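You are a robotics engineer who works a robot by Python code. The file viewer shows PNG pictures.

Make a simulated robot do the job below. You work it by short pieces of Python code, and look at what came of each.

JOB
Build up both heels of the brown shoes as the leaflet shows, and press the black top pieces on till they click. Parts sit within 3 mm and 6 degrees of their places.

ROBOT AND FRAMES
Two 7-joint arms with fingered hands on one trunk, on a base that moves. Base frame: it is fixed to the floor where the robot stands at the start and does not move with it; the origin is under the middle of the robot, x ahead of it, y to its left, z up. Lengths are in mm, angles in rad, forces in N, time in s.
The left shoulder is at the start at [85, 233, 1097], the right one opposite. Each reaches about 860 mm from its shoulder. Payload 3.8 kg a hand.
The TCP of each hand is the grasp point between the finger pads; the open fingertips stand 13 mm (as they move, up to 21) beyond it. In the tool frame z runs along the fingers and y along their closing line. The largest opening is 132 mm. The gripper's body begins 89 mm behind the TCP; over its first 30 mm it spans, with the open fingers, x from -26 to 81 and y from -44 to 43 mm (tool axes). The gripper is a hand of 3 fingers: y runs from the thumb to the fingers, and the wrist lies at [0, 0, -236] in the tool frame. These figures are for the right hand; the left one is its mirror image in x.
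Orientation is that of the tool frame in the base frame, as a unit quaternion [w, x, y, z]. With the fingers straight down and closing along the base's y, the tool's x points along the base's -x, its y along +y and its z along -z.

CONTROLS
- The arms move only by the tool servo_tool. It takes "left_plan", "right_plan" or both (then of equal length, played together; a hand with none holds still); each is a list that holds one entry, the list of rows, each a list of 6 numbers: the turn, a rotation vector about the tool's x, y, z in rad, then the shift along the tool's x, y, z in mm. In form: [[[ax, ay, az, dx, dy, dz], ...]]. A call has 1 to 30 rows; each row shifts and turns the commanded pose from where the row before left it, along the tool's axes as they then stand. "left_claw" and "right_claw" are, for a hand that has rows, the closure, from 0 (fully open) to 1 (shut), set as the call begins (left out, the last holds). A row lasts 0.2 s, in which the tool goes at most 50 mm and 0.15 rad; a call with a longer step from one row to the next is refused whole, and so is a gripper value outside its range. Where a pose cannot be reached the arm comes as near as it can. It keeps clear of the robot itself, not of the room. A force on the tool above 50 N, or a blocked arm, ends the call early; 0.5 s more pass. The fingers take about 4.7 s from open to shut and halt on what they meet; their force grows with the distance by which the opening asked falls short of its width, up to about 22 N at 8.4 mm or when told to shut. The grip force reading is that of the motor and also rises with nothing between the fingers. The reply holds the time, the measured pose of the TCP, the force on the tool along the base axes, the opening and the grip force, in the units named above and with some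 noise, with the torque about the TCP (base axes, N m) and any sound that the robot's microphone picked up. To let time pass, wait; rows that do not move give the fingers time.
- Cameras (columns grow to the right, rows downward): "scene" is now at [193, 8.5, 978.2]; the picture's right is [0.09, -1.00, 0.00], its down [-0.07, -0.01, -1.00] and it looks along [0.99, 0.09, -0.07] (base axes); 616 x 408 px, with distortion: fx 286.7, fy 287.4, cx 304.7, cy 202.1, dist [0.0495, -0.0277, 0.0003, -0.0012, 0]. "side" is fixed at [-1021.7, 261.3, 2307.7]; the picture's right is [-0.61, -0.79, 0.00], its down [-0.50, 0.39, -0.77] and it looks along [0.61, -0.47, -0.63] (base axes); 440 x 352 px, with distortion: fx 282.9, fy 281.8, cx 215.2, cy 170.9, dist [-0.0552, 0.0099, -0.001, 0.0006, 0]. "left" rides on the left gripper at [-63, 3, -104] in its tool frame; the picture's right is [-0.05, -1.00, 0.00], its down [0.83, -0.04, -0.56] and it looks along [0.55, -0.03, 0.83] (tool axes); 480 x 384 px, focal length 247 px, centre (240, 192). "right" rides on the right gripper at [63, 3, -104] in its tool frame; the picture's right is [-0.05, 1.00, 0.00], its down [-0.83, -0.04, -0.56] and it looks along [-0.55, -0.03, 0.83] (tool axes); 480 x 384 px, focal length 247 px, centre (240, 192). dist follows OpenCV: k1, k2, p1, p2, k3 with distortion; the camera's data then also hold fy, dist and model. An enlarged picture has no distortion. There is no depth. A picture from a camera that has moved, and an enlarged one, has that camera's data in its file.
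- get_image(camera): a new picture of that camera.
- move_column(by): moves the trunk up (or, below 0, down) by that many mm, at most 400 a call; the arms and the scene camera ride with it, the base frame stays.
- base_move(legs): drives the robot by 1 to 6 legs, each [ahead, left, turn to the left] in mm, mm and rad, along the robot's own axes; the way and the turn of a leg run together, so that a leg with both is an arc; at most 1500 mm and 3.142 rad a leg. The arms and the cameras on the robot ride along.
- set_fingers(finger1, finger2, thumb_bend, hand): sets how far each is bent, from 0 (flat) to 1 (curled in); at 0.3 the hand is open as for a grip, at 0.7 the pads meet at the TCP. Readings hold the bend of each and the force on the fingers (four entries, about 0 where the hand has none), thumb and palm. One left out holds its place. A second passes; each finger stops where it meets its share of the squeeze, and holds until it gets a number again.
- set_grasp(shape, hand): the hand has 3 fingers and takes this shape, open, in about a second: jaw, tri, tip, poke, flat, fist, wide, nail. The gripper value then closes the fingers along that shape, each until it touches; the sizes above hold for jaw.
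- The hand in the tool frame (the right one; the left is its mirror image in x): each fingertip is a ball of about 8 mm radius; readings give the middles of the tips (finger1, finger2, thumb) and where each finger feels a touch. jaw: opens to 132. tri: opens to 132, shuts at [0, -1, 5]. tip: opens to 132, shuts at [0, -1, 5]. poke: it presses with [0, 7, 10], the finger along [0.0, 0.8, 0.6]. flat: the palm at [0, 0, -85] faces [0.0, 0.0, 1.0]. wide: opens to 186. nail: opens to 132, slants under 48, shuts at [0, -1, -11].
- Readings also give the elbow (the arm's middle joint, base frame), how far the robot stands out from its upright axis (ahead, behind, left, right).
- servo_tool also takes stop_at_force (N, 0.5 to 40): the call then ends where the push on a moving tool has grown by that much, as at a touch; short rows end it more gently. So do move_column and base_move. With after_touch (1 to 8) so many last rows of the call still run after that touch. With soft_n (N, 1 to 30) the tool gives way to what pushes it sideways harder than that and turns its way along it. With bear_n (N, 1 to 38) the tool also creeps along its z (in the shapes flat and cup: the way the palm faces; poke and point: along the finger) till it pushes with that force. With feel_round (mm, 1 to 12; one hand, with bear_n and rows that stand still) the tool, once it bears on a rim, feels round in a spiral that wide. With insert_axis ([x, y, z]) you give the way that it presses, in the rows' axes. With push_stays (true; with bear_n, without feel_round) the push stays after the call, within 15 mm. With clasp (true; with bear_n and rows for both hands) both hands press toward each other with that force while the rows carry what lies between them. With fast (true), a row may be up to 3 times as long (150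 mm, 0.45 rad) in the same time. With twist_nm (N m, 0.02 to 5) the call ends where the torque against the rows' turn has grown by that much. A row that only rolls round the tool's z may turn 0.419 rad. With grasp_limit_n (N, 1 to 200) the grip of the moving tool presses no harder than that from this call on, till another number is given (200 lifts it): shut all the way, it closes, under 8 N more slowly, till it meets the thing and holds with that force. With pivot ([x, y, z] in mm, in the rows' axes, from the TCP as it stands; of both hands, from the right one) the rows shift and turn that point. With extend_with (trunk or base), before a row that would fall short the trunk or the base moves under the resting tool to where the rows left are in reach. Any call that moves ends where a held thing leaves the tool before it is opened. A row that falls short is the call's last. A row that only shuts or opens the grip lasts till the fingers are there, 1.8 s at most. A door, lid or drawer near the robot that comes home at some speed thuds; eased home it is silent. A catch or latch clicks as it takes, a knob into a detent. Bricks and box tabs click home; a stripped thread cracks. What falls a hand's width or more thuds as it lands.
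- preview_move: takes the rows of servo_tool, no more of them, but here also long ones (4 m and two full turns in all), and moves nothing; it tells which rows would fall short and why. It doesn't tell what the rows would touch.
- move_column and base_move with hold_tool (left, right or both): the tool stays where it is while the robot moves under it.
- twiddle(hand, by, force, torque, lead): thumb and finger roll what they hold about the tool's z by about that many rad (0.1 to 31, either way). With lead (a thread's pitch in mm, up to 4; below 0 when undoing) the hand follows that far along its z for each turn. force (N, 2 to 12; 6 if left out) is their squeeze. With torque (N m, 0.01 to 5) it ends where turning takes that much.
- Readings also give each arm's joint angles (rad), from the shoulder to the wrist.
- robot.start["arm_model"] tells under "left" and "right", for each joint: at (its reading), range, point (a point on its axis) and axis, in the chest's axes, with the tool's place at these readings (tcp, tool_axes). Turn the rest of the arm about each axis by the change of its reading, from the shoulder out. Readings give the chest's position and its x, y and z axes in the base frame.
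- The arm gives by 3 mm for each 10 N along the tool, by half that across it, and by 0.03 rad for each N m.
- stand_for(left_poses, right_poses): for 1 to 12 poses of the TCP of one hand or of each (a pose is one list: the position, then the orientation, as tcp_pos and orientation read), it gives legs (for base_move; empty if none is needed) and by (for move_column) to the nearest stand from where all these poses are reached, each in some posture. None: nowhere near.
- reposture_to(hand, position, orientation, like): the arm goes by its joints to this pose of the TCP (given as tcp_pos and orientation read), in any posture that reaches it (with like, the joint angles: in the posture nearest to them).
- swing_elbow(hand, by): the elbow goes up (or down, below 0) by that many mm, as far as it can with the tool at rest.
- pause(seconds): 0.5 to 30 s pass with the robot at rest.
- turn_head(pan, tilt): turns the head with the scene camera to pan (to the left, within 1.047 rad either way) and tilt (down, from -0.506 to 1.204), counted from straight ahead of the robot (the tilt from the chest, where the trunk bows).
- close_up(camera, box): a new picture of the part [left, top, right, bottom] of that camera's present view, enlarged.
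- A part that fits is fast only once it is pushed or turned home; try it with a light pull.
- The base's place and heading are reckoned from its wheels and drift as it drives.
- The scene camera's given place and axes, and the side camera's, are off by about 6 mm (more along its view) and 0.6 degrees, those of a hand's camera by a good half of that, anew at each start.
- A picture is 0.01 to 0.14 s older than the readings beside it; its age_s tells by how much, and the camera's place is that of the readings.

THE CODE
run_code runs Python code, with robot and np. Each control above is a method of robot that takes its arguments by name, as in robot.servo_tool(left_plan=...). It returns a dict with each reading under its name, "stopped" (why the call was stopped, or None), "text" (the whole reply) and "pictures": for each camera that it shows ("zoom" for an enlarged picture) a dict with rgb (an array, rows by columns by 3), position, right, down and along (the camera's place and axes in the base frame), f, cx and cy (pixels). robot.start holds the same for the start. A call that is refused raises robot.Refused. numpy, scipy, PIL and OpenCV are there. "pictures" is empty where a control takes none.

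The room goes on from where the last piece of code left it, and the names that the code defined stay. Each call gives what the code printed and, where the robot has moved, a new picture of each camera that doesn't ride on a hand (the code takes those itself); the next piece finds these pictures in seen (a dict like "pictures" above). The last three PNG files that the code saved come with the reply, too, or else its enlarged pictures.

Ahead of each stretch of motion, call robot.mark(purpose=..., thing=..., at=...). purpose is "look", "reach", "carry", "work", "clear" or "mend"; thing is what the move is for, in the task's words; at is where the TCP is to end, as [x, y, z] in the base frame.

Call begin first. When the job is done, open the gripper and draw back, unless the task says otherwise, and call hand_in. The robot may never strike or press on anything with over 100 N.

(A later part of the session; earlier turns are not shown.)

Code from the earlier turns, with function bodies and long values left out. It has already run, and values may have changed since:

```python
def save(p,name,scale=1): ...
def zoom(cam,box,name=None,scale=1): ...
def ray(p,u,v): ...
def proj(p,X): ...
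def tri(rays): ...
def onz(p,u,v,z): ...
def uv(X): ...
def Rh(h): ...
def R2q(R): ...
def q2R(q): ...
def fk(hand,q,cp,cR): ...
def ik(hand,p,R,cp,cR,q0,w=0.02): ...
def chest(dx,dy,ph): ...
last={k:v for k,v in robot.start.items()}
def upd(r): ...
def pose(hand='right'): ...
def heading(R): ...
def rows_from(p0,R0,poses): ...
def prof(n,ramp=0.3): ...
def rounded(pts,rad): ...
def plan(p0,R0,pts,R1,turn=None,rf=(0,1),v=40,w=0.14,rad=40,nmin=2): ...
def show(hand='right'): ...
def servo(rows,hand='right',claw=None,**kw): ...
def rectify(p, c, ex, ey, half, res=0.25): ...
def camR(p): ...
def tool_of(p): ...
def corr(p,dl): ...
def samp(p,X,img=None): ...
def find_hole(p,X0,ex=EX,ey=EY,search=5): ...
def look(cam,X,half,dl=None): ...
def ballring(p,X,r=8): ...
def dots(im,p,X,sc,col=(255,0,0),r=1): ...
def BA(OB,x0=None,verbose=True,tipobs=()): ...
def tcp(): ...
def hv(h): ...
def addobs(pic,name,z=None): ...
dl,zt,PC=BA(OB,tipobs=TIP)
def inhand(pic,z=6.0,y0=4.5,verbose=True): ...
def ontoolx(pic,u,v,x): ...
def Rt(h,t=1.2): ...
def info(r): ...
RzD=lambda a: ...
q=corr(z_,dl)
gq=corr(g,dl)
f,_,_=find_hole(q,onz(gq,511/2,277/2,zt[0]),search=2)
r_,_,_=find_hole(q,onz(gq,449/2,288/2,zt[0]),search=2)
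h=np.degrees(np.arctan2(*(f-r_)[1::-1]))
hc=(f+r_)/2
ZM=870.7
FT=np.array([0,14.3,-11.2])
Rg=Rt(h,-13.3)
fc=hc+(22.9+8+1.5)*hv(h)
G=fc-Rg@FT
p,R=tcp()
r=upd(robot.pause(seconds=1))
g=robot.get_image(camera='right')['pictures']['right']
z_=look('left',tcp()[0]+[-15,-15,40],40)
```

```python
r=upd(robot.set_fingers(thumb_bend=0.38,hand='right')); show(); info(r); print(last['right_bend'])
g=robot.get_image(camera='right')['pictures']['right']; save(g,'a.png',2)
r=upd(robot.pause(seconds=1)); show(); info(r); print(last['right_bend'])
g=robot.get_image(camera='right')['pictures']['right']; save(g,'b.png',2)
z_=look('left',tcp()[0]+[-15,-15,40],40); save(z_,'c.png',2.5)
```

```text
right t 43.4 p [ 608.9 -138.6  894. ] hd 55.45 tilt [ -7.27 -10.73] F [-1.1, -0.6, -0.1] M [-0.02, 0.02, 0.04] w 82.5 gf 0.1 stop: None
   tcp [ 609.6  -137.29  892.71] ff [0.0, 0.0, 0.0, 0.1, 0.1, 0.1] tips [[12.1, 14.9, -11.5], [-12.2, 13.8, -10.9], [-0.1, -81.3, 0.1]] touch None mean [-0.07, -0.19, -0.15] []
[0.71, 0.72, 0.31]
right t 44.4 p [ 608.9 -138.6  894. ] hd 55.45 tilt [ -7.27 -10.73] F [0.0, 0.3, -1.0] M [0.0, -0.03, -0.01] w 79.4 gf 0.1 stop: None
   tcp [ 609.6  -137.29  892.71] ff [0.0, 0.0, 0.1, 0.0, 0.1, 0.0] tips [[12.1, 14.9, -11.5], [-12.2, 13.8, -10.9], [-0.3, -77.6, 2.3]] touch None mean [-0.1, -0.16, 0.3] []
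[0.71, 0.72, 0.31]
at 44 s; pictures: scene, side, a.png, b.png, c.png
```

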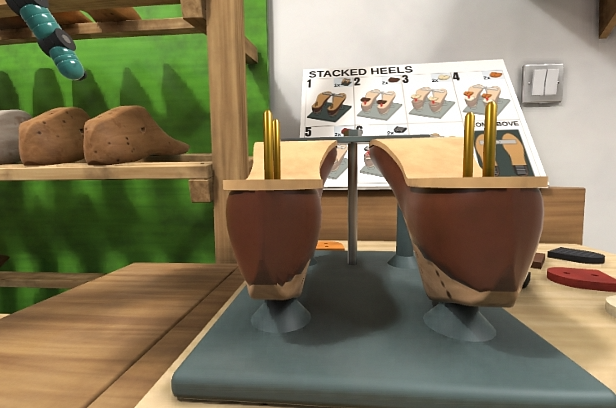

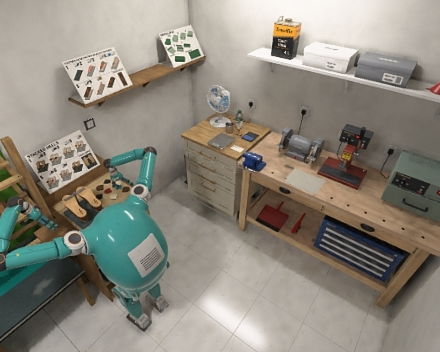

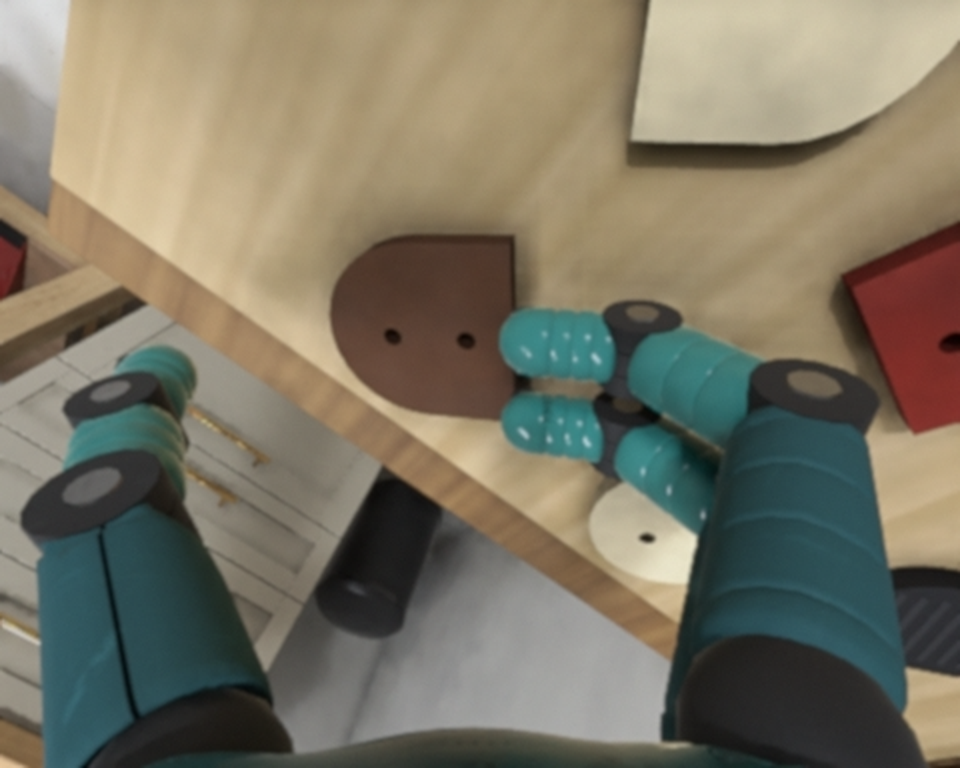

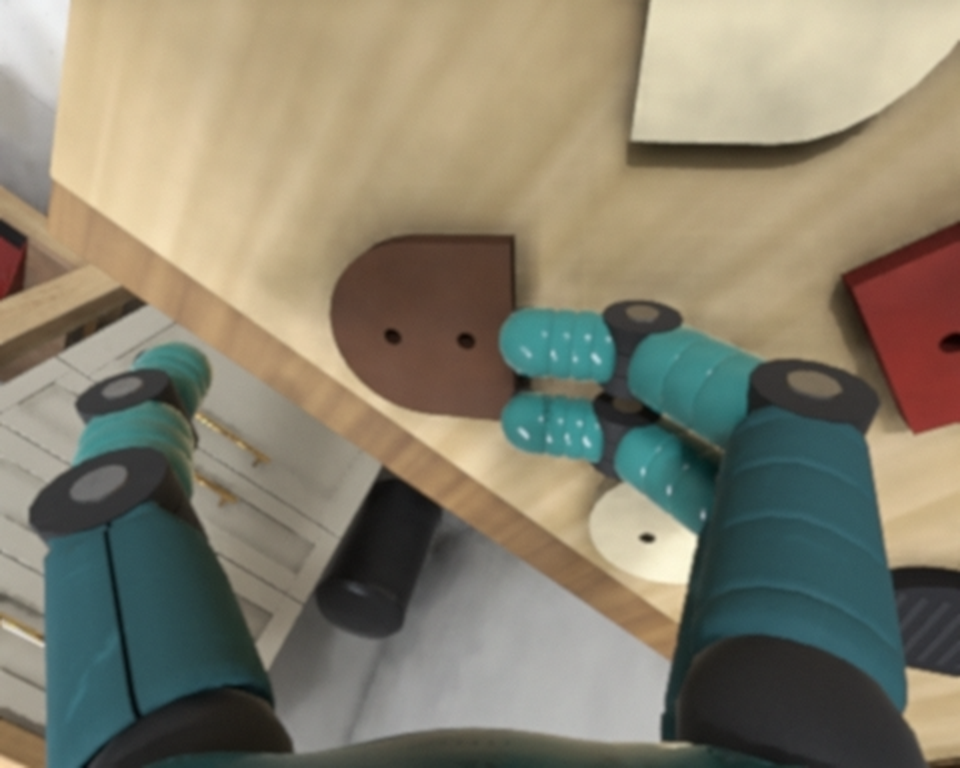

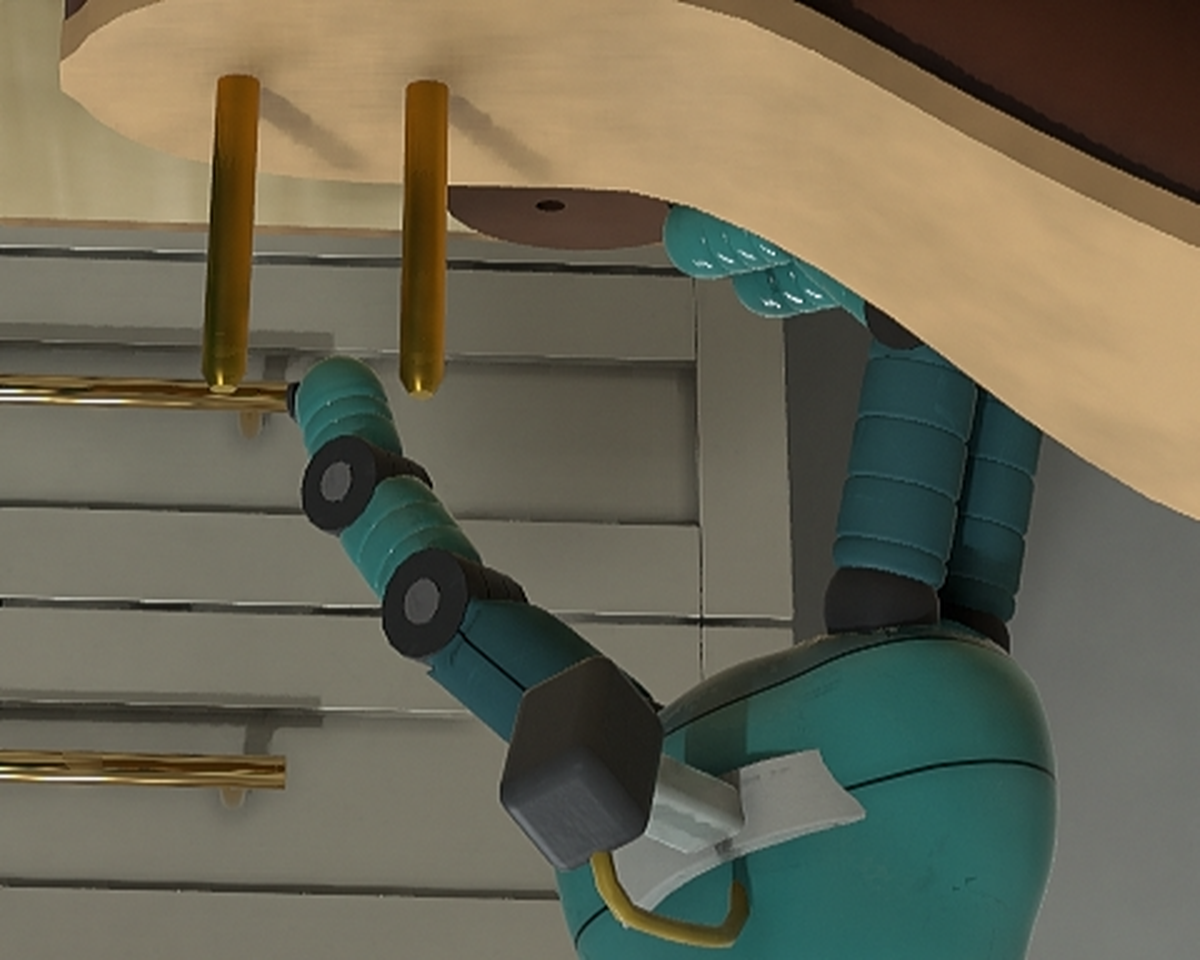

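```python
print('finger fronts',ontoolx(g,500/2,341/2,12),ontoolx(g,502/2,423/2,-12))
z_=zoom('right',[155,105,295,217]); q=corr(z_,dl)
f,_,_=find_hole(q,hc+11*hv(h),search=3); r_,_,_=find_hole(q,hc-11*hv(h),search=3)
hc2=(f+r_)/2; print(hc2,np.linalg.norm(f-r_),np.degrees(np.arctan2(*(f-r_)[1::-1])))
fe=onz(corr(g,dl),514/2,280/2,zt[0]); print('flat',(fe-hc2)@hv(h))
fc=hc2+(23.5+8+2)*hv(h); fc[2]=ZM+8; G=fc-Rg@FT; print(G)
p,R=tcp()
r=servo(plan(p,R,[G+[0,0,5]],Rg,v=8)); info(r); print(last['right_bend'])
def down(n,step,R=None):
    R=tcp()[1] if R is None else R
    return [[0,0,0]+[float(x) for x in R.T@[0,0,-step]]]*n
r=servo(down(7,1.2),stop_at_force=2); info(r); print(last['right_bend'])
z_=zoom('right',[90,100,330,260],'a.png',2)
```

```text
finger fronts [ 12.     6.5  -10.51] [-12.     6.19 -10.01]
[ 600.43 -150.51  881.41] 21.932422477314166 55.4999341949175
flat 24.795248012621
[ 610.07 -136.5   871.09]
right t 45.5 p [ 607.8 -138.6  876.5] hd 55.45 tilt [ -7.67 -10.85] F [-0.3, -0.4, -0.6] M [0.05, 0.01, 0.01] w 78.2 gf 0.2 stop: None
   tcp [ 608.64 -138.05  875.89] ff [0.0, 0.0, 0.0, 0.0, 0.0, 0.1] tips [[12.1, 14.9, -11.5], [-12.2, 13.8, -10.9], [-0.4, -77.1, 1.9]] touch None mean None []
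[0.71, 0.72, 0.31]
right t 47.0 p [ 608.2 -137.6  873.8] hd 55.34 tilt [ -7.64 -10.73] F [-0.1, -0.4, 0.7] M [-0.01, -0.03, -0.04] w 75.5 gf 0.7 stop: stopped in row 5 (right hand): the force on the tool changed by as much as was asked; the commanded pose now lies on the row's line, as far along as the tool got
   tcp [ 608.02 -137.97  872.05] ff [0.2, 0.6, 0.1, 0.0, 0.0, 0.0] tips [[11.5, 14.2, -10.8], [-12.2, 13.8, -10.9], [0.5, -75.0, 1.8]] touch [None, [-11.0, 37.4, -7.6], None] mean None ["stopped in row 5 (right hand): the force on the tool changed by as much as was asked; the commanded pose now lies on the row's line, as far along as the tool got"]
[0.72, 0.72, 0.31]
at 47 s; pictures: scene, side, a.png
```

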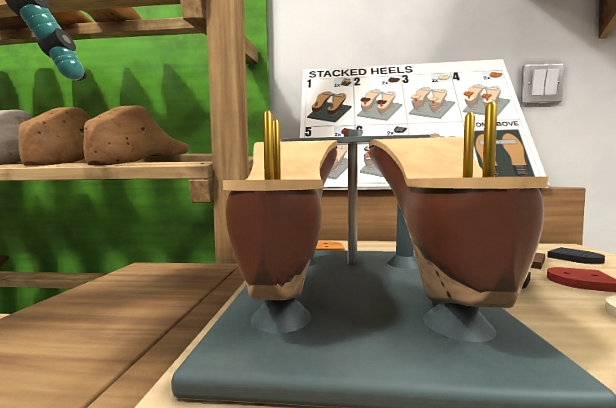

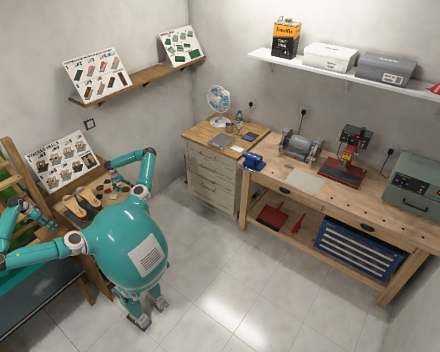

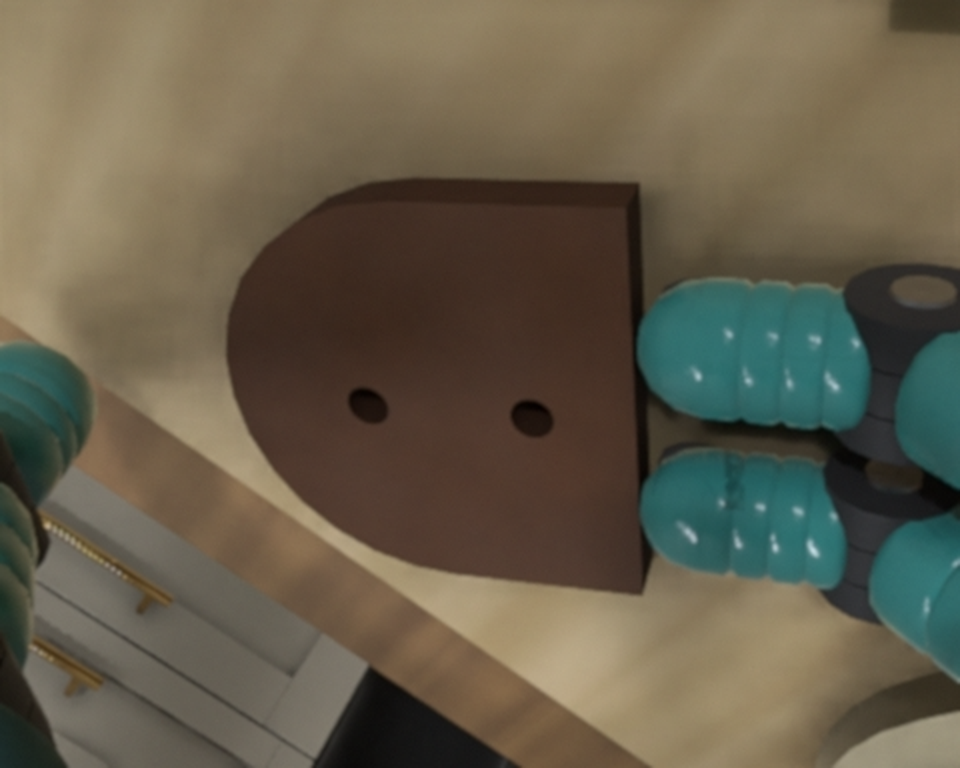

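```python
r=upd(robot.set_fingers(thumb_bend=0.55,hand='right')); show(); info(r); print(last['right_bend'])
z_=zoom('right',[40,100,330,260],'a.png',2)
r=upd(robot.pause(seconds=0.5)); show(); info(r); print(last['right_bend'])
z_=zoom('right',[40,100,330,260],'b.png',2)
```

```text
right t 48.1 p [ 608.  -137.8  874.1] hd 55.44 tilt [ -7.7  -10.95] F [-1.0, -0.2, 2.3] M [-0.09, 0.07, -0.02] w 61.4 gf 1.2 stop: None
   tcp [ 608.22 -138.09  873.65] ff [0.1, 0.1, 0.0, 0.0, 2.0, 0.0] tips [[11.5, 14.2, -10.8], [-12.2, 13.8, -10.9], [-0.1, -58.5, 7.7]] touch [None, None, [-1.0, -58.3, 16.1]] mean [-0.13, -0.29, 0.83] []
[0.72, 0.72, 0.32]
right t 48.6 p [ 608.1 -137.7  874.2] hd 55.46 tilt [ -7.98 -11.1 ] F [-0.6, -1.1, 2.0] M [-0.06, 0.06, 0.01] w 61.6 gf 0.3 stop: None
   tcp [ 608.26 -137.98  873.78] ff [0.0, 0.0, 0.0, 0.1, 1.9, 0.0] tips [[11.5, 14.2, -10.8], [-12.2, 13.8, -10.9], [-0.1, -58.5, 7.7]] touch [None, None, [-0.5, -58.0, 16.2]] mean [-0.73, -0.95, 2.04] []
[0.72, 0.72, 0.32]
at 49 s; pictures: scene, side, a.png, b.png
```

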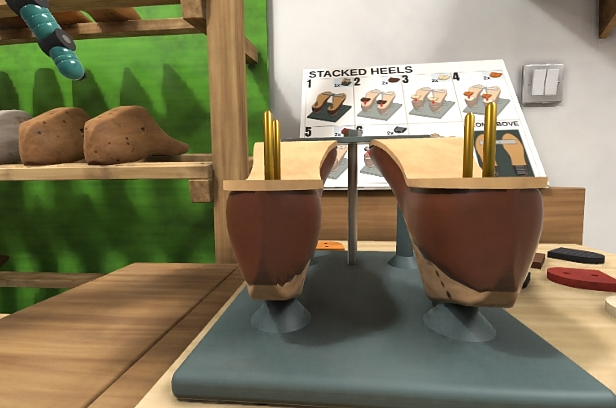

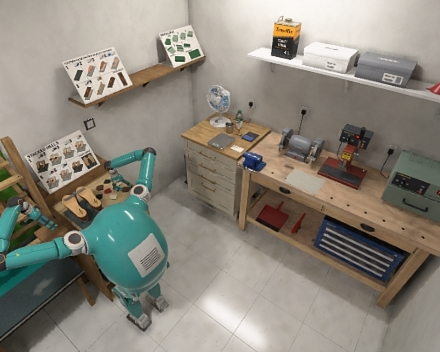

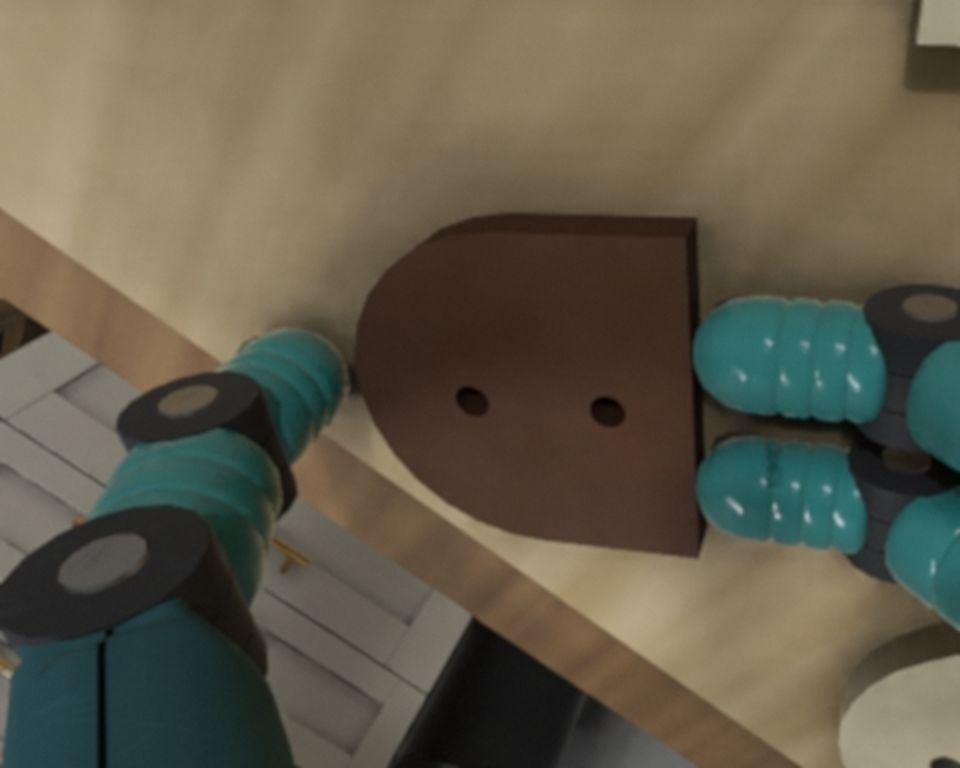

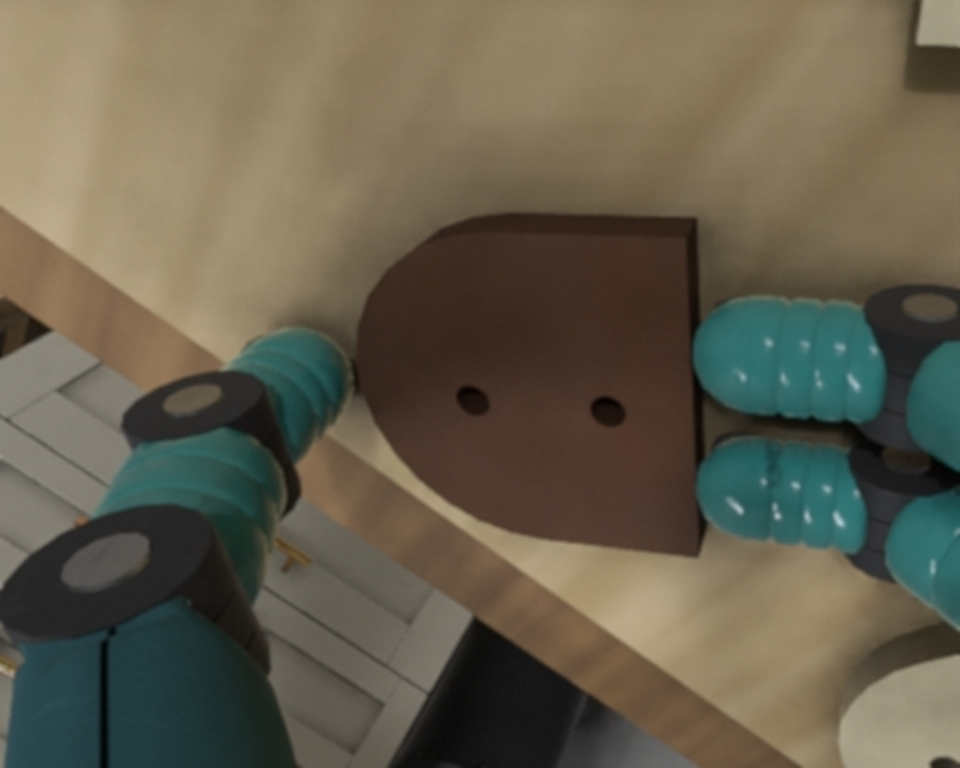

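```python
p,R=tcp(); a=np.radians(1.5)
r=servo([[a/2,0,0,0,0,0]]*2+[[0,0,0,0,0,0]]*2,pivot=[0,37,-7.6]); info(r); print(last['right_bend'])
z_=zoom('right',[40,100,330,260],'b.png',2)
```

```text
right t 49.8 p [ 607.5 -137.8  874.4] hd 55.49 tilt [ -8.33 -12.28] F [0.4, -0.4, 1.1] M [-0.04, 0.01, 0.01] w 58.0 gf 1.0 stop: None
   tcp [ 608.91 -138.48  874.05] ff [0.1, 0.2, 0.0, 0.1, 1.3, 0.0] tips [[11.5, 14.2, -10.8], [-12.2, 13.8, -10.9], [0.7, -54.4, 8.9]] touch [None, None, [0.3, -51.7, 15.7]] mean [0.41, -0.02, 0.99] []
[0.72, 0.72, 0.32]
at 50 s; pictures: scene, side, b.png
```

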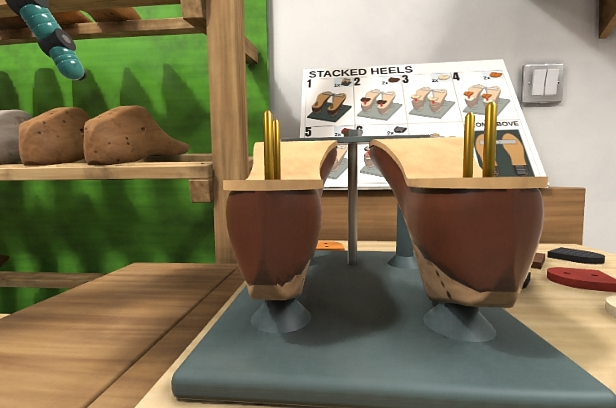

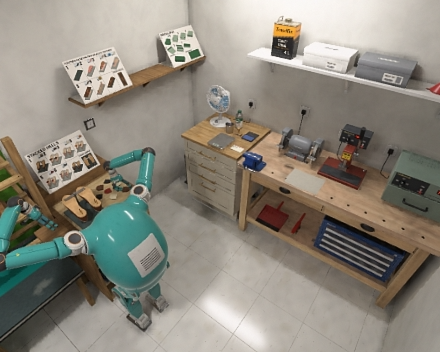

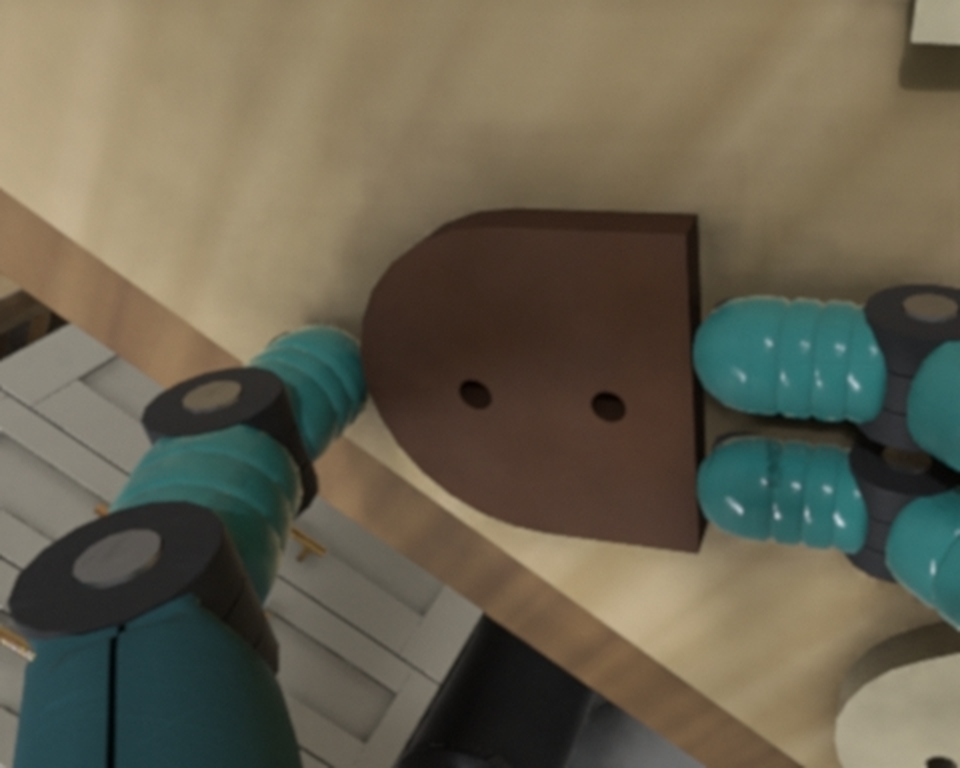

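```python
r=upd(robot.pause(seconds=1)); show(); info(r); print(last['right_bend'])
z_=zoom('right',[40,100,330,260],'b.png',2)
```

```text
right t 50.8 p [ 607.4 -137.9  874.4] hd 55.50 tilt [ -8.47 -12.35] F [0.1, -0.8, 1.2] M [-0.04, 0.05, 0.01] w 57.5 gf 0.6 stop: None
   tcp [ 608.82 -138.61  874.09] ff [0.1, 0.4, 0.0, 0.0, 1.4, 0.0] tips [[11.5, 14.2, -10.8], [-12.2, 13.8, -10.9], [0.3, -54.1, 9.3]] touch [None, None, [-0.8, -52.6, 15.9]] mean [-0.4, -0.62, 1.62] []
[0.72, 0.72, 0.32]
at 51 s; pictures: scene, side, b.png
```

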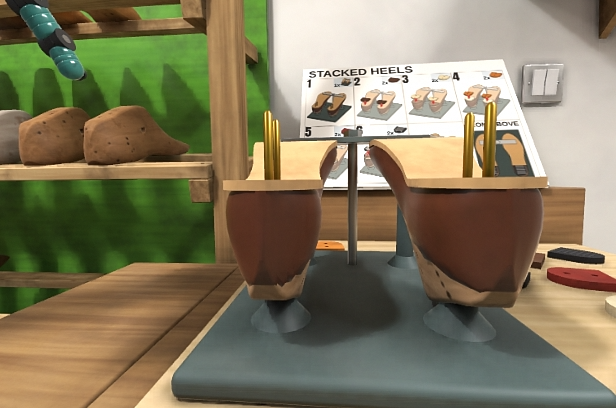

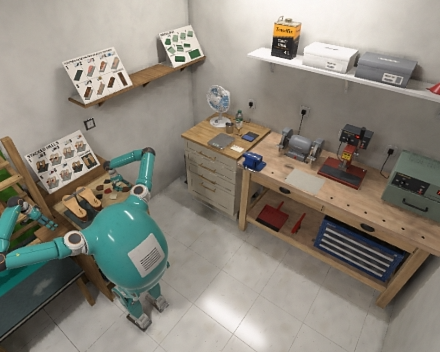

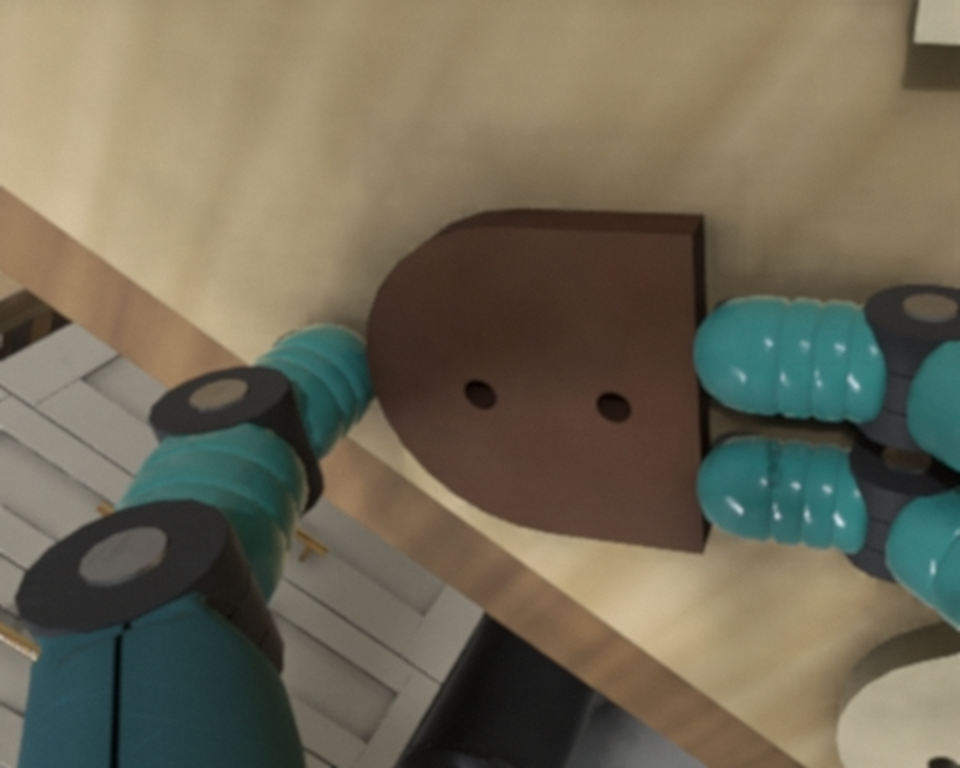

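```python
print('thumb',ontoolx(z_,217/2,394/2,9.5),ontoolx(z_,123/2,557/2,10.5))
a=np.radians(1.3)
r=servo([[a/2,0,0,0,0,0]]*2,pivot=[0,37,-7.6]); info(r)
r=upd(robot.set_fingers(thumb_bend=0.7,hand='right')); show(); info(r); print(last['right_bend'])
z_=zoom('right',[40,100,330,260],'b.png',2)
```

```text
thumb [  9.5  -61.03 -10.65] [ 10.5  -54.79 -45.5 ]
right t 51.5 p [ 608.  -137.6  874.2] hd 55.46 tilt [ -9.18 -13.07] F [-0.3, -1.7, 1.5] M [0.04, -0.04, 0.0] w 55.6 gf 2.4 stop: None
   tcp [ 609.16 -137.64  873.58] ff [0.7, 1.6, 0.0, 0.0, 1.1, 0.0] tips [[11.5, 14.2, -10.8], [-12.2, 13.8, -10.9], [-0.2, -53.7, 9.4]] touch [[12.4, 38.4, -7.7], [-12.3, 38.6, -8.4], [0.6, -45.2, 6.5]] mean None []
right t 52.4 p [ 608.  -137.6  874.2] hd 55.45 tilt [ -9.04 -13.  ] F [-0.5, -0.1, 1.5] M [0.0, -0.03, -0.01] w 59.3 gf 0.1 stop: None
   tcp [ 609.17 -137.66  873.53] ff [0.2, 0.7, 0.1, 0.0, 0.0, 0.0] tips [[11.5, 14.2, -10.8], [-12.2, 13.8, -10.9], [-0.1, -57.3, 7.8]] touch [[12.5, 38.3, -8.0], [-12.0, 38.1, -7.8], None] mean [-0.19, -0.78, 1.23] []
[0.71, 0.72, 0.33]
at 52 s; pictures: scene, side, b.png
```

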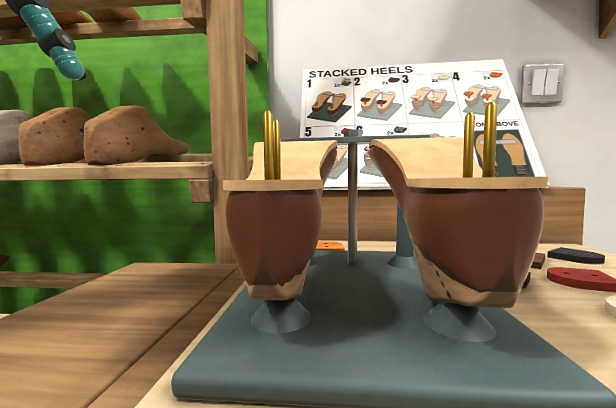

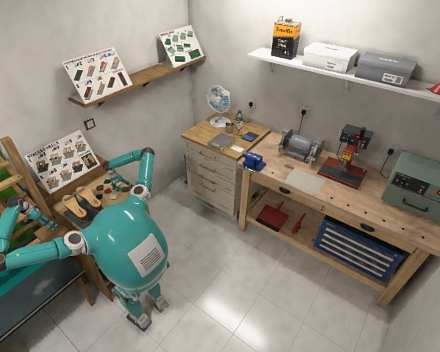

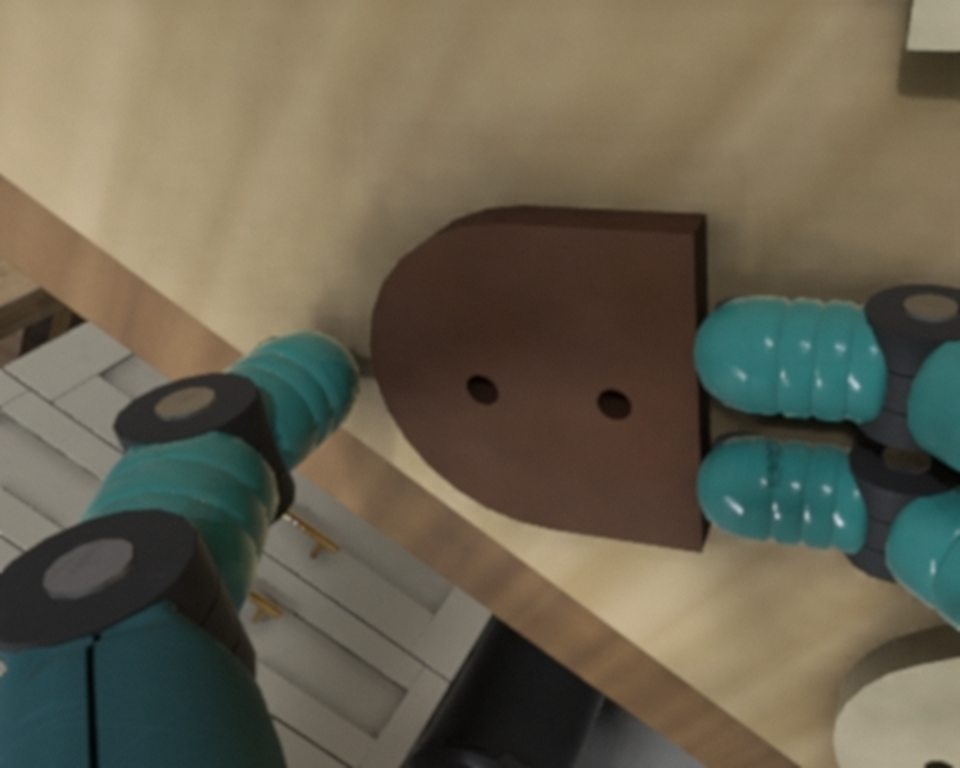

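```python
for i in range(2):
    r=upd(robot.pause(seconds=1)); show(); info(r); print(last['right_bend'])
z_=zoom('right',[40,100,330,260],'b.png',2)
```

```text
right t 53.4 p [ 608.  -137.6  874.2] hd 55.45 tilt [ -9.04 -13.  ] F [-0.6, -1.0, 1.5] M [0.05, -0.03, 0.01] w 59.4 gf 0.5 stop: None
   tcp [ 609.08 -137.67  873.54] ff [0.3, 0.9, 0.1, 0.0, 0.0, 0.0] tips [[11.5, 14.2, -10.8], [-12.2, 13.8, -10.9], [-0.1, -57.3, 7.8]] touch [[12.5, 37.6, -7.8], [-11.4, 38.3, -7.7], None] mean [0.01, -0.47, 1.09] []
[0.71, 0.72, 0.33]
right t 54.4 p [ 608.  -137.6  874.2] hd 55.45 tilt [ -9.04 -13.  ] F [0.2, -0.2, 1.2] M [0.03, -0.03, -0.04] w 59.8 gf 1.1 stop: None
   tcp [ 609.07 -137.67  873.53] ff [0.3, 0.9, 0.0, 0.0, 0.0, 0.0] tips [[11.5, 14.2, -10.8], [-12.2, 13.8, -10.9], [-0.5, -56.7, 6.2]] touch [[12.5, 38.0, -7.8], [-12.0, 37.9, -8.1], None] mean [0.01, -0.55, 1.26] []
[0.71, 0.72, 0.33]
at 54 s; pictures: scene, side, b.png
```

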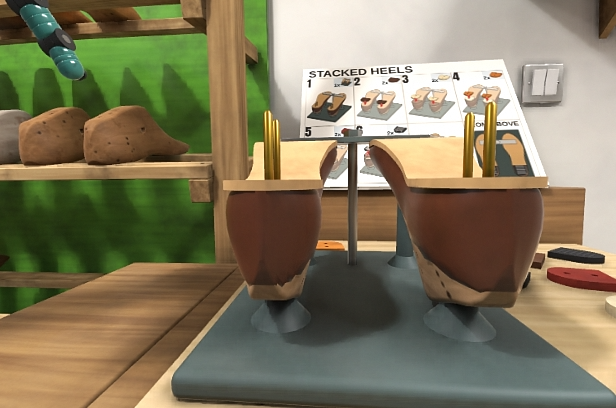

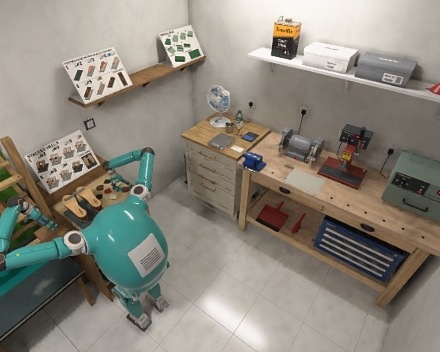

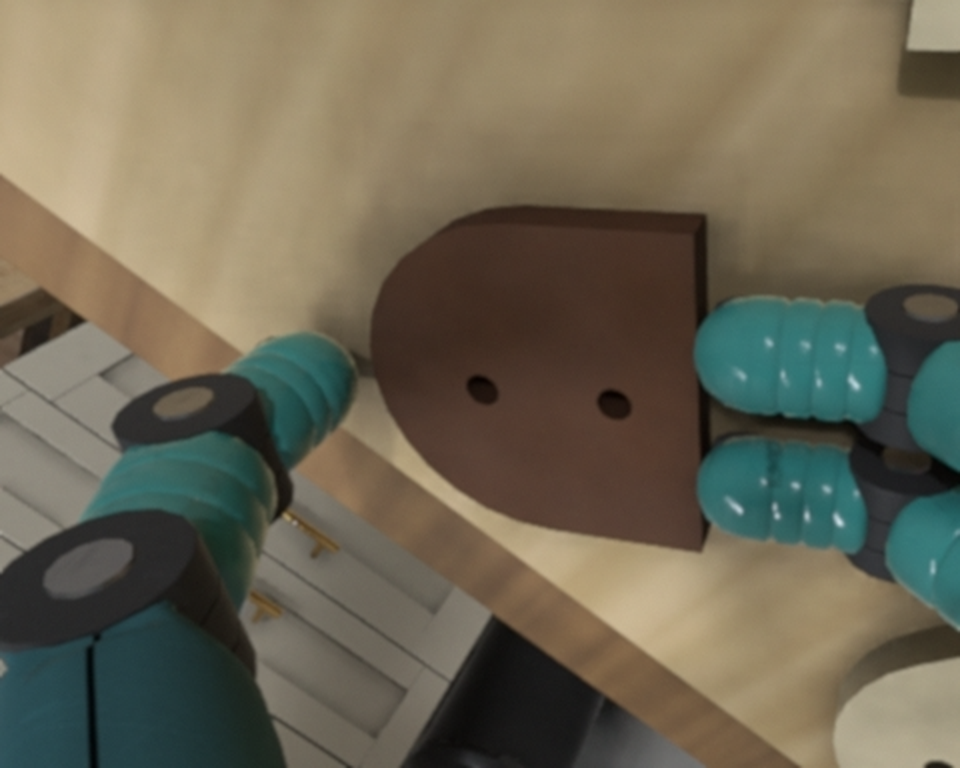

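```python
r=upd(robot.set_fingers(finger1=0.82,finger2=0.82,hand='right')); show(); info(r); print(last['right_bend'])
z_=zoom('right',[40,100,330,260],'b.png',2)
```

```text
right t 55.7 p [ 608.  -137.3  874.5] hd 55.45 tilt [ -9.04 -13.  ] F [0.0, -0.4, 1.9] M [0.02, 0.04, -0.01] w 53.7 gf 0.9 stop: None
   tcp [ 609.12 -137.36  873.82] ff [1.3, 0.0, 0.0, 0.0, 0.6, 0.0] tips [[12.1, 7.7, -6.8], [-11.6, 10.7, -9.3], [-0.1, -59.2, 6.1]] touch [[11.0, 31.2, -6.0], None, [-1.0, -51.4, 10.6]] mean [0.25, 0.61, 1.35] []
[0.74, 0.73, 0.33]
at 56 s; pictures: scene, side, b.png
```

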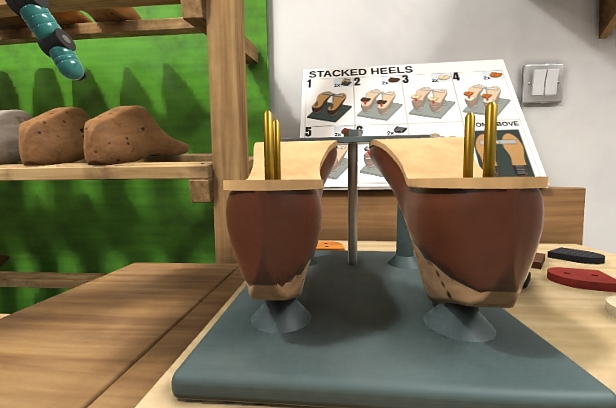

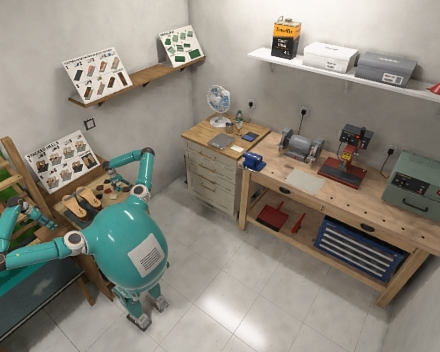

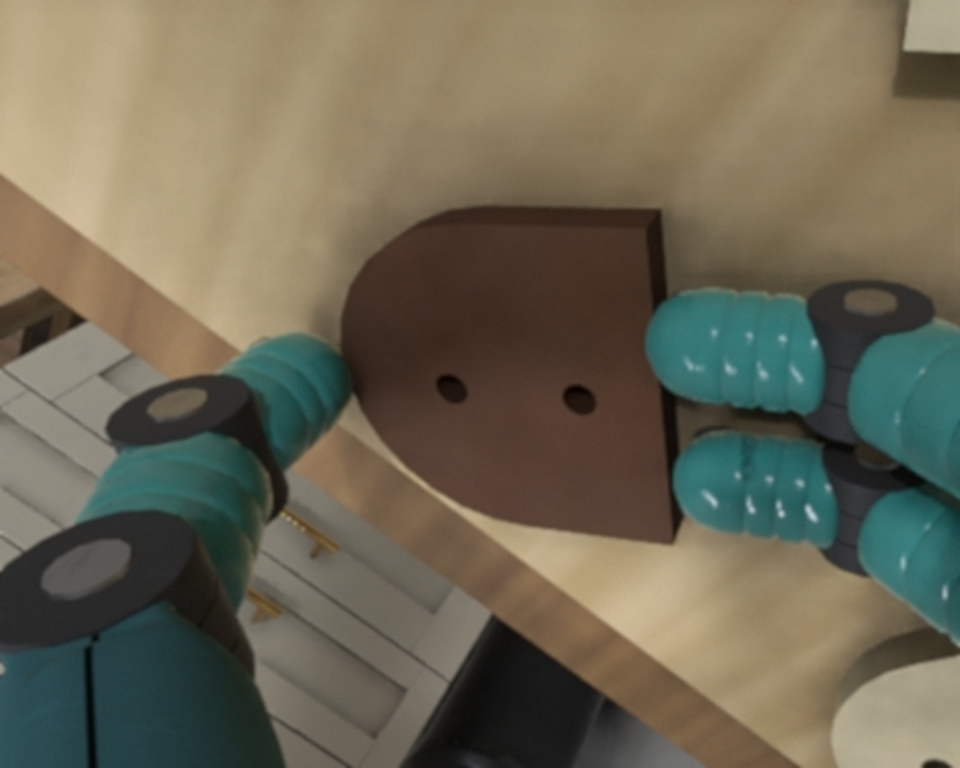

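```python
def heights():
    p,R=tcp(); return [round(float((p+R@np.array(t))[2]-870.9),1) for t in last['right_fingertips']]
a=np.radians(-4.0)
r=servo([[a,0,0,0,0,0]]+[[0]*6]*3,pivot=[0,9,-8]); info(r); print(heights(),last['right_bend'])
z_=zoom('right',[40,100,330,260],'b.png',2)
```

```text
right t 56.2 p [ 608.5 -138.   873.9] hd 55.36 tilt [ -7.15 -10.3 ] F [-0.4, 0.8, 1.1] M [-0.02, 0.06, -0.01] w 53.9 gf 1.3 stop: stopped in row 2 (right hand): the held thing left the tool; the commanded pose is now the measured one
   tcp [ 608.71 -137.03  874.15] ff [1.4, 0.1, 0.0, 0.0, 0.9, 0.0] tips [[12.5, 3.2, -6.3], [-12.2, 8.2, -9.0], [-0.5, -64.4, 5.4]] touch [[11.4, -2.0, -3.2], None, [-0.8, -57.3, 7.2]] mean None ['stopped in row 2 (right hand): the held thing left the tool; the commanded pose is now the measured one']
[8.7, 10.3, 12.0] [0.75, 0.74, 0.37]
at 56 s; pictures: scene, side, b.png
```

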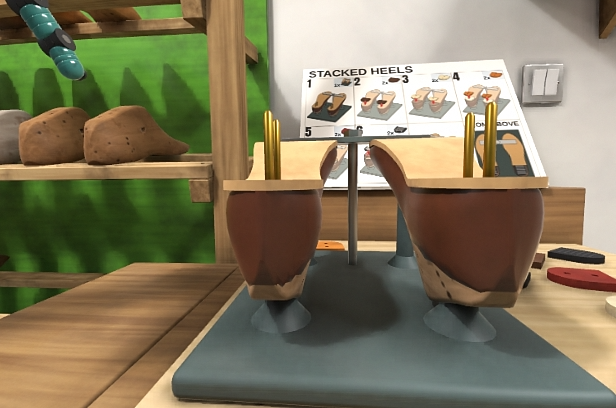

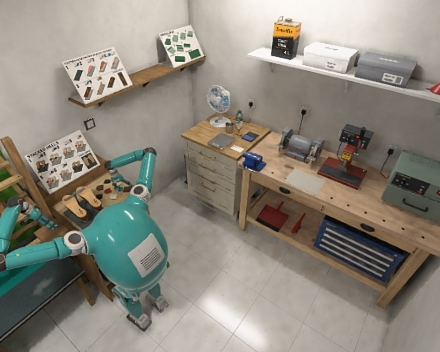

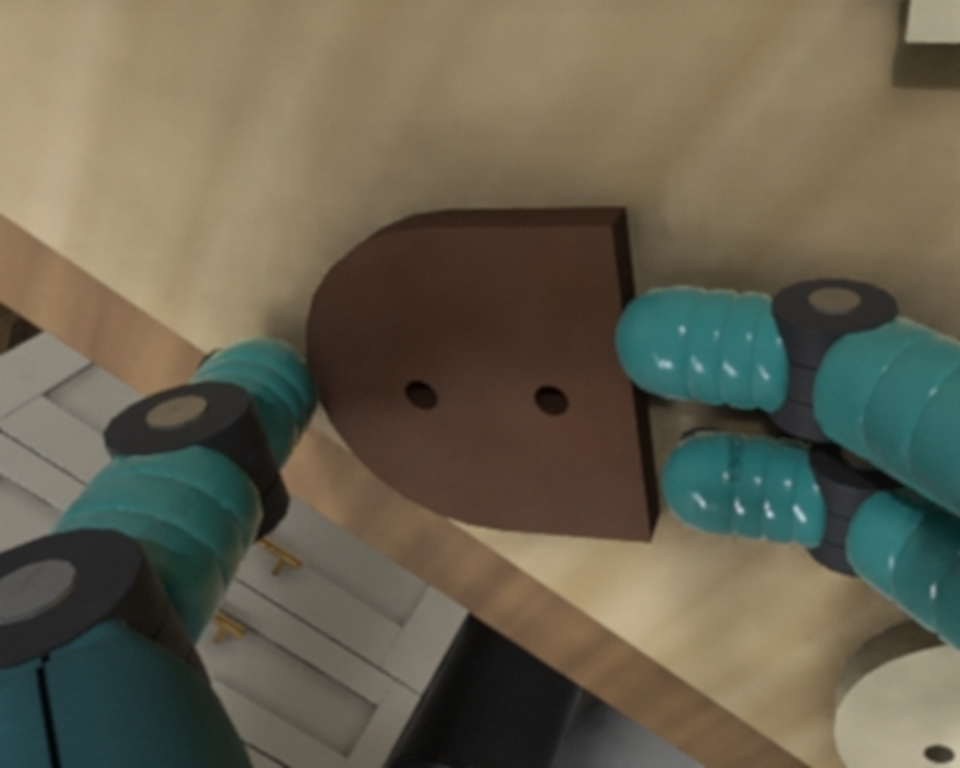

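```python
r=servo(down(2,-7)); info(r); print(heights(),last['right_bend'])
z_=zoom('right',[40,100,330,260],'b.png',2)
```

```text
right t 57.0 p [ 608.7 -138.8  887.2] hd 55.47 tilt [ -7.14 -10.31] F [0.3, -0.6, -0.5] M [-0.02, -0.01, -0.01] w 52.9 gf 0.0 stop: stopped in row 2 (right hand): the held thing left the tool; the commanded pose is now the measured one
   tcp [ 610.   -137.01  887.31] ff [0.1, 0.0, 0.0, 0.0, 0.0, 0.0] tips [[11.2, -2.5, -6.9], [-12.2, 8.2, -9.0], [0.2, -68.8, 2.4]] touch None mean None ['stopped in row 2 (right hand): the held thing left the tool; the commanded pose is now the measured one']
[23.7, 23.4, 29.0] [0.77, 0.74, 0.34]
at 57 s; pictures: scene, side, b.png
```

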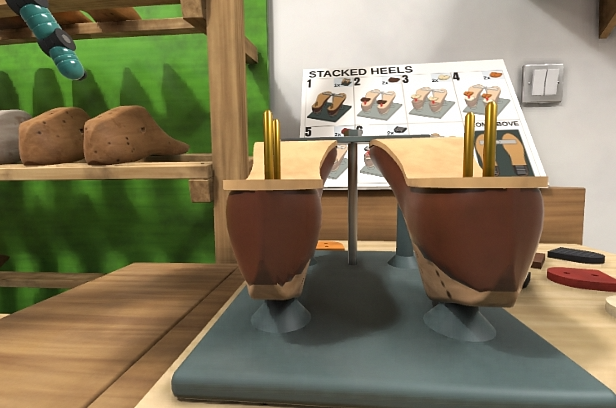

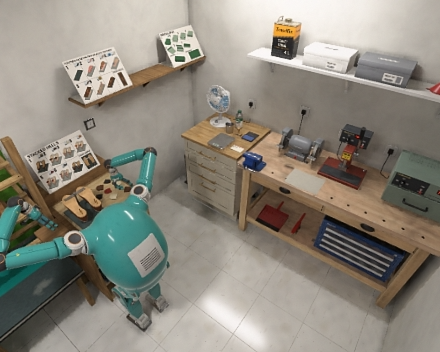

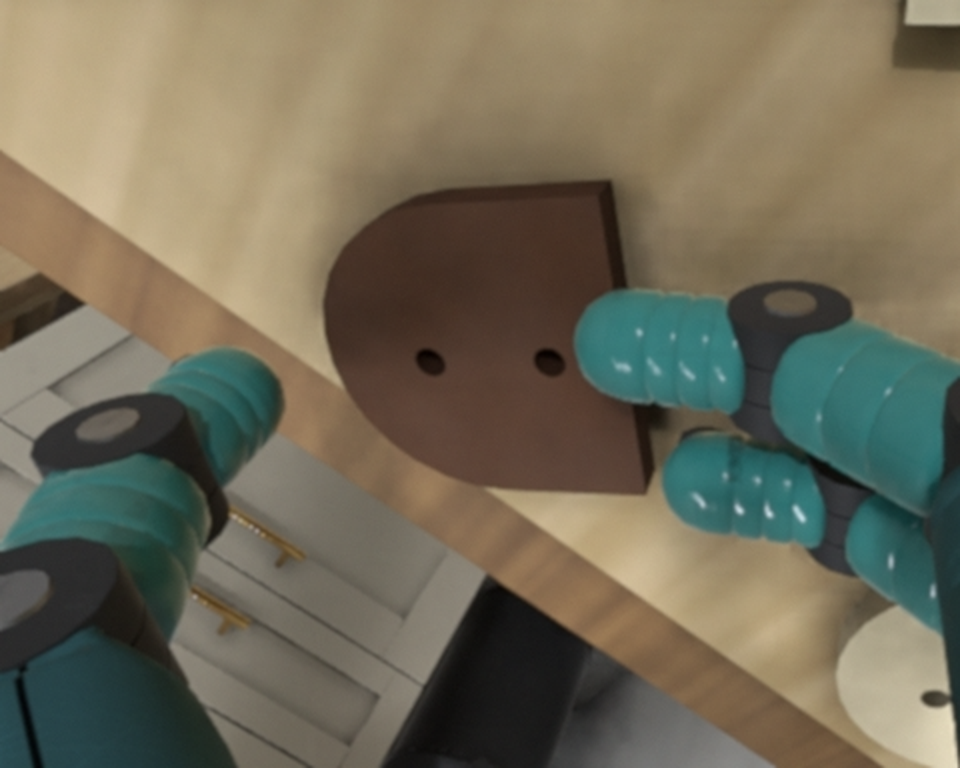

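```python
q=corr(z_,dl)
f,_,_=find_hole(q,onz(q,549/2,362/2,zt[0]),search=2); r_,_,_=find_hole(q,onz(q,430/2,361/2,zt[0]),search=2)
h=np.degrees(np.arctan2(*(f-r_)[1::-1])); hc=(f+r_)/2; print(hc,np.linalg.norm(f-r_),h,uv(hc))
TT=np.array([0,-14.9,-12.1]); Rg=Rt(h,13)
tc=hc-(31+9+1.5)*hv(h); tc[2]=ZM+9.5; G=tc-Rg@TT; print(G,uv(tc))
p,R=tcp()
r=servo(plan(p,R,[G+[0,0,24]],Rg,v=10,w=0.07),claw=1-13/132); info(r); print(last['right_bend'])
g=robot.get_image(camera='right')['pictures']['right']; save(g,'a.png',2)
```

```text
[ 593.25 -161.99  881.41] 22.017394269570946 58.96202302104677 [ 529.48 -312.79  881.41]
[ 580.74 -182.78  871.76] [ 499.46 -341.44  880.2 ]
right t 59.3 p [ 580.3 -183.9  896. ] hd 58.98 tilt [ 6.69 10.9 ] F [-0.2, 0.2, -0.6] M [-0.04, 0.01, 0.0] w 68.4 gf 10.5 stop: None
   tcp [ 580.71 -182.18  896.24] ff [0.0, 0.0, 0.0, 0.0, 0.1, 0.0] tips [[11.8, 10.8, -13.7], [-11.8, 11.5, -13.1], [0.1, -59.0, 6.3]] touch None mean None []
[0.74, 0.74, 0.32]
at 60 s; pictures: scene, side, a.png
```

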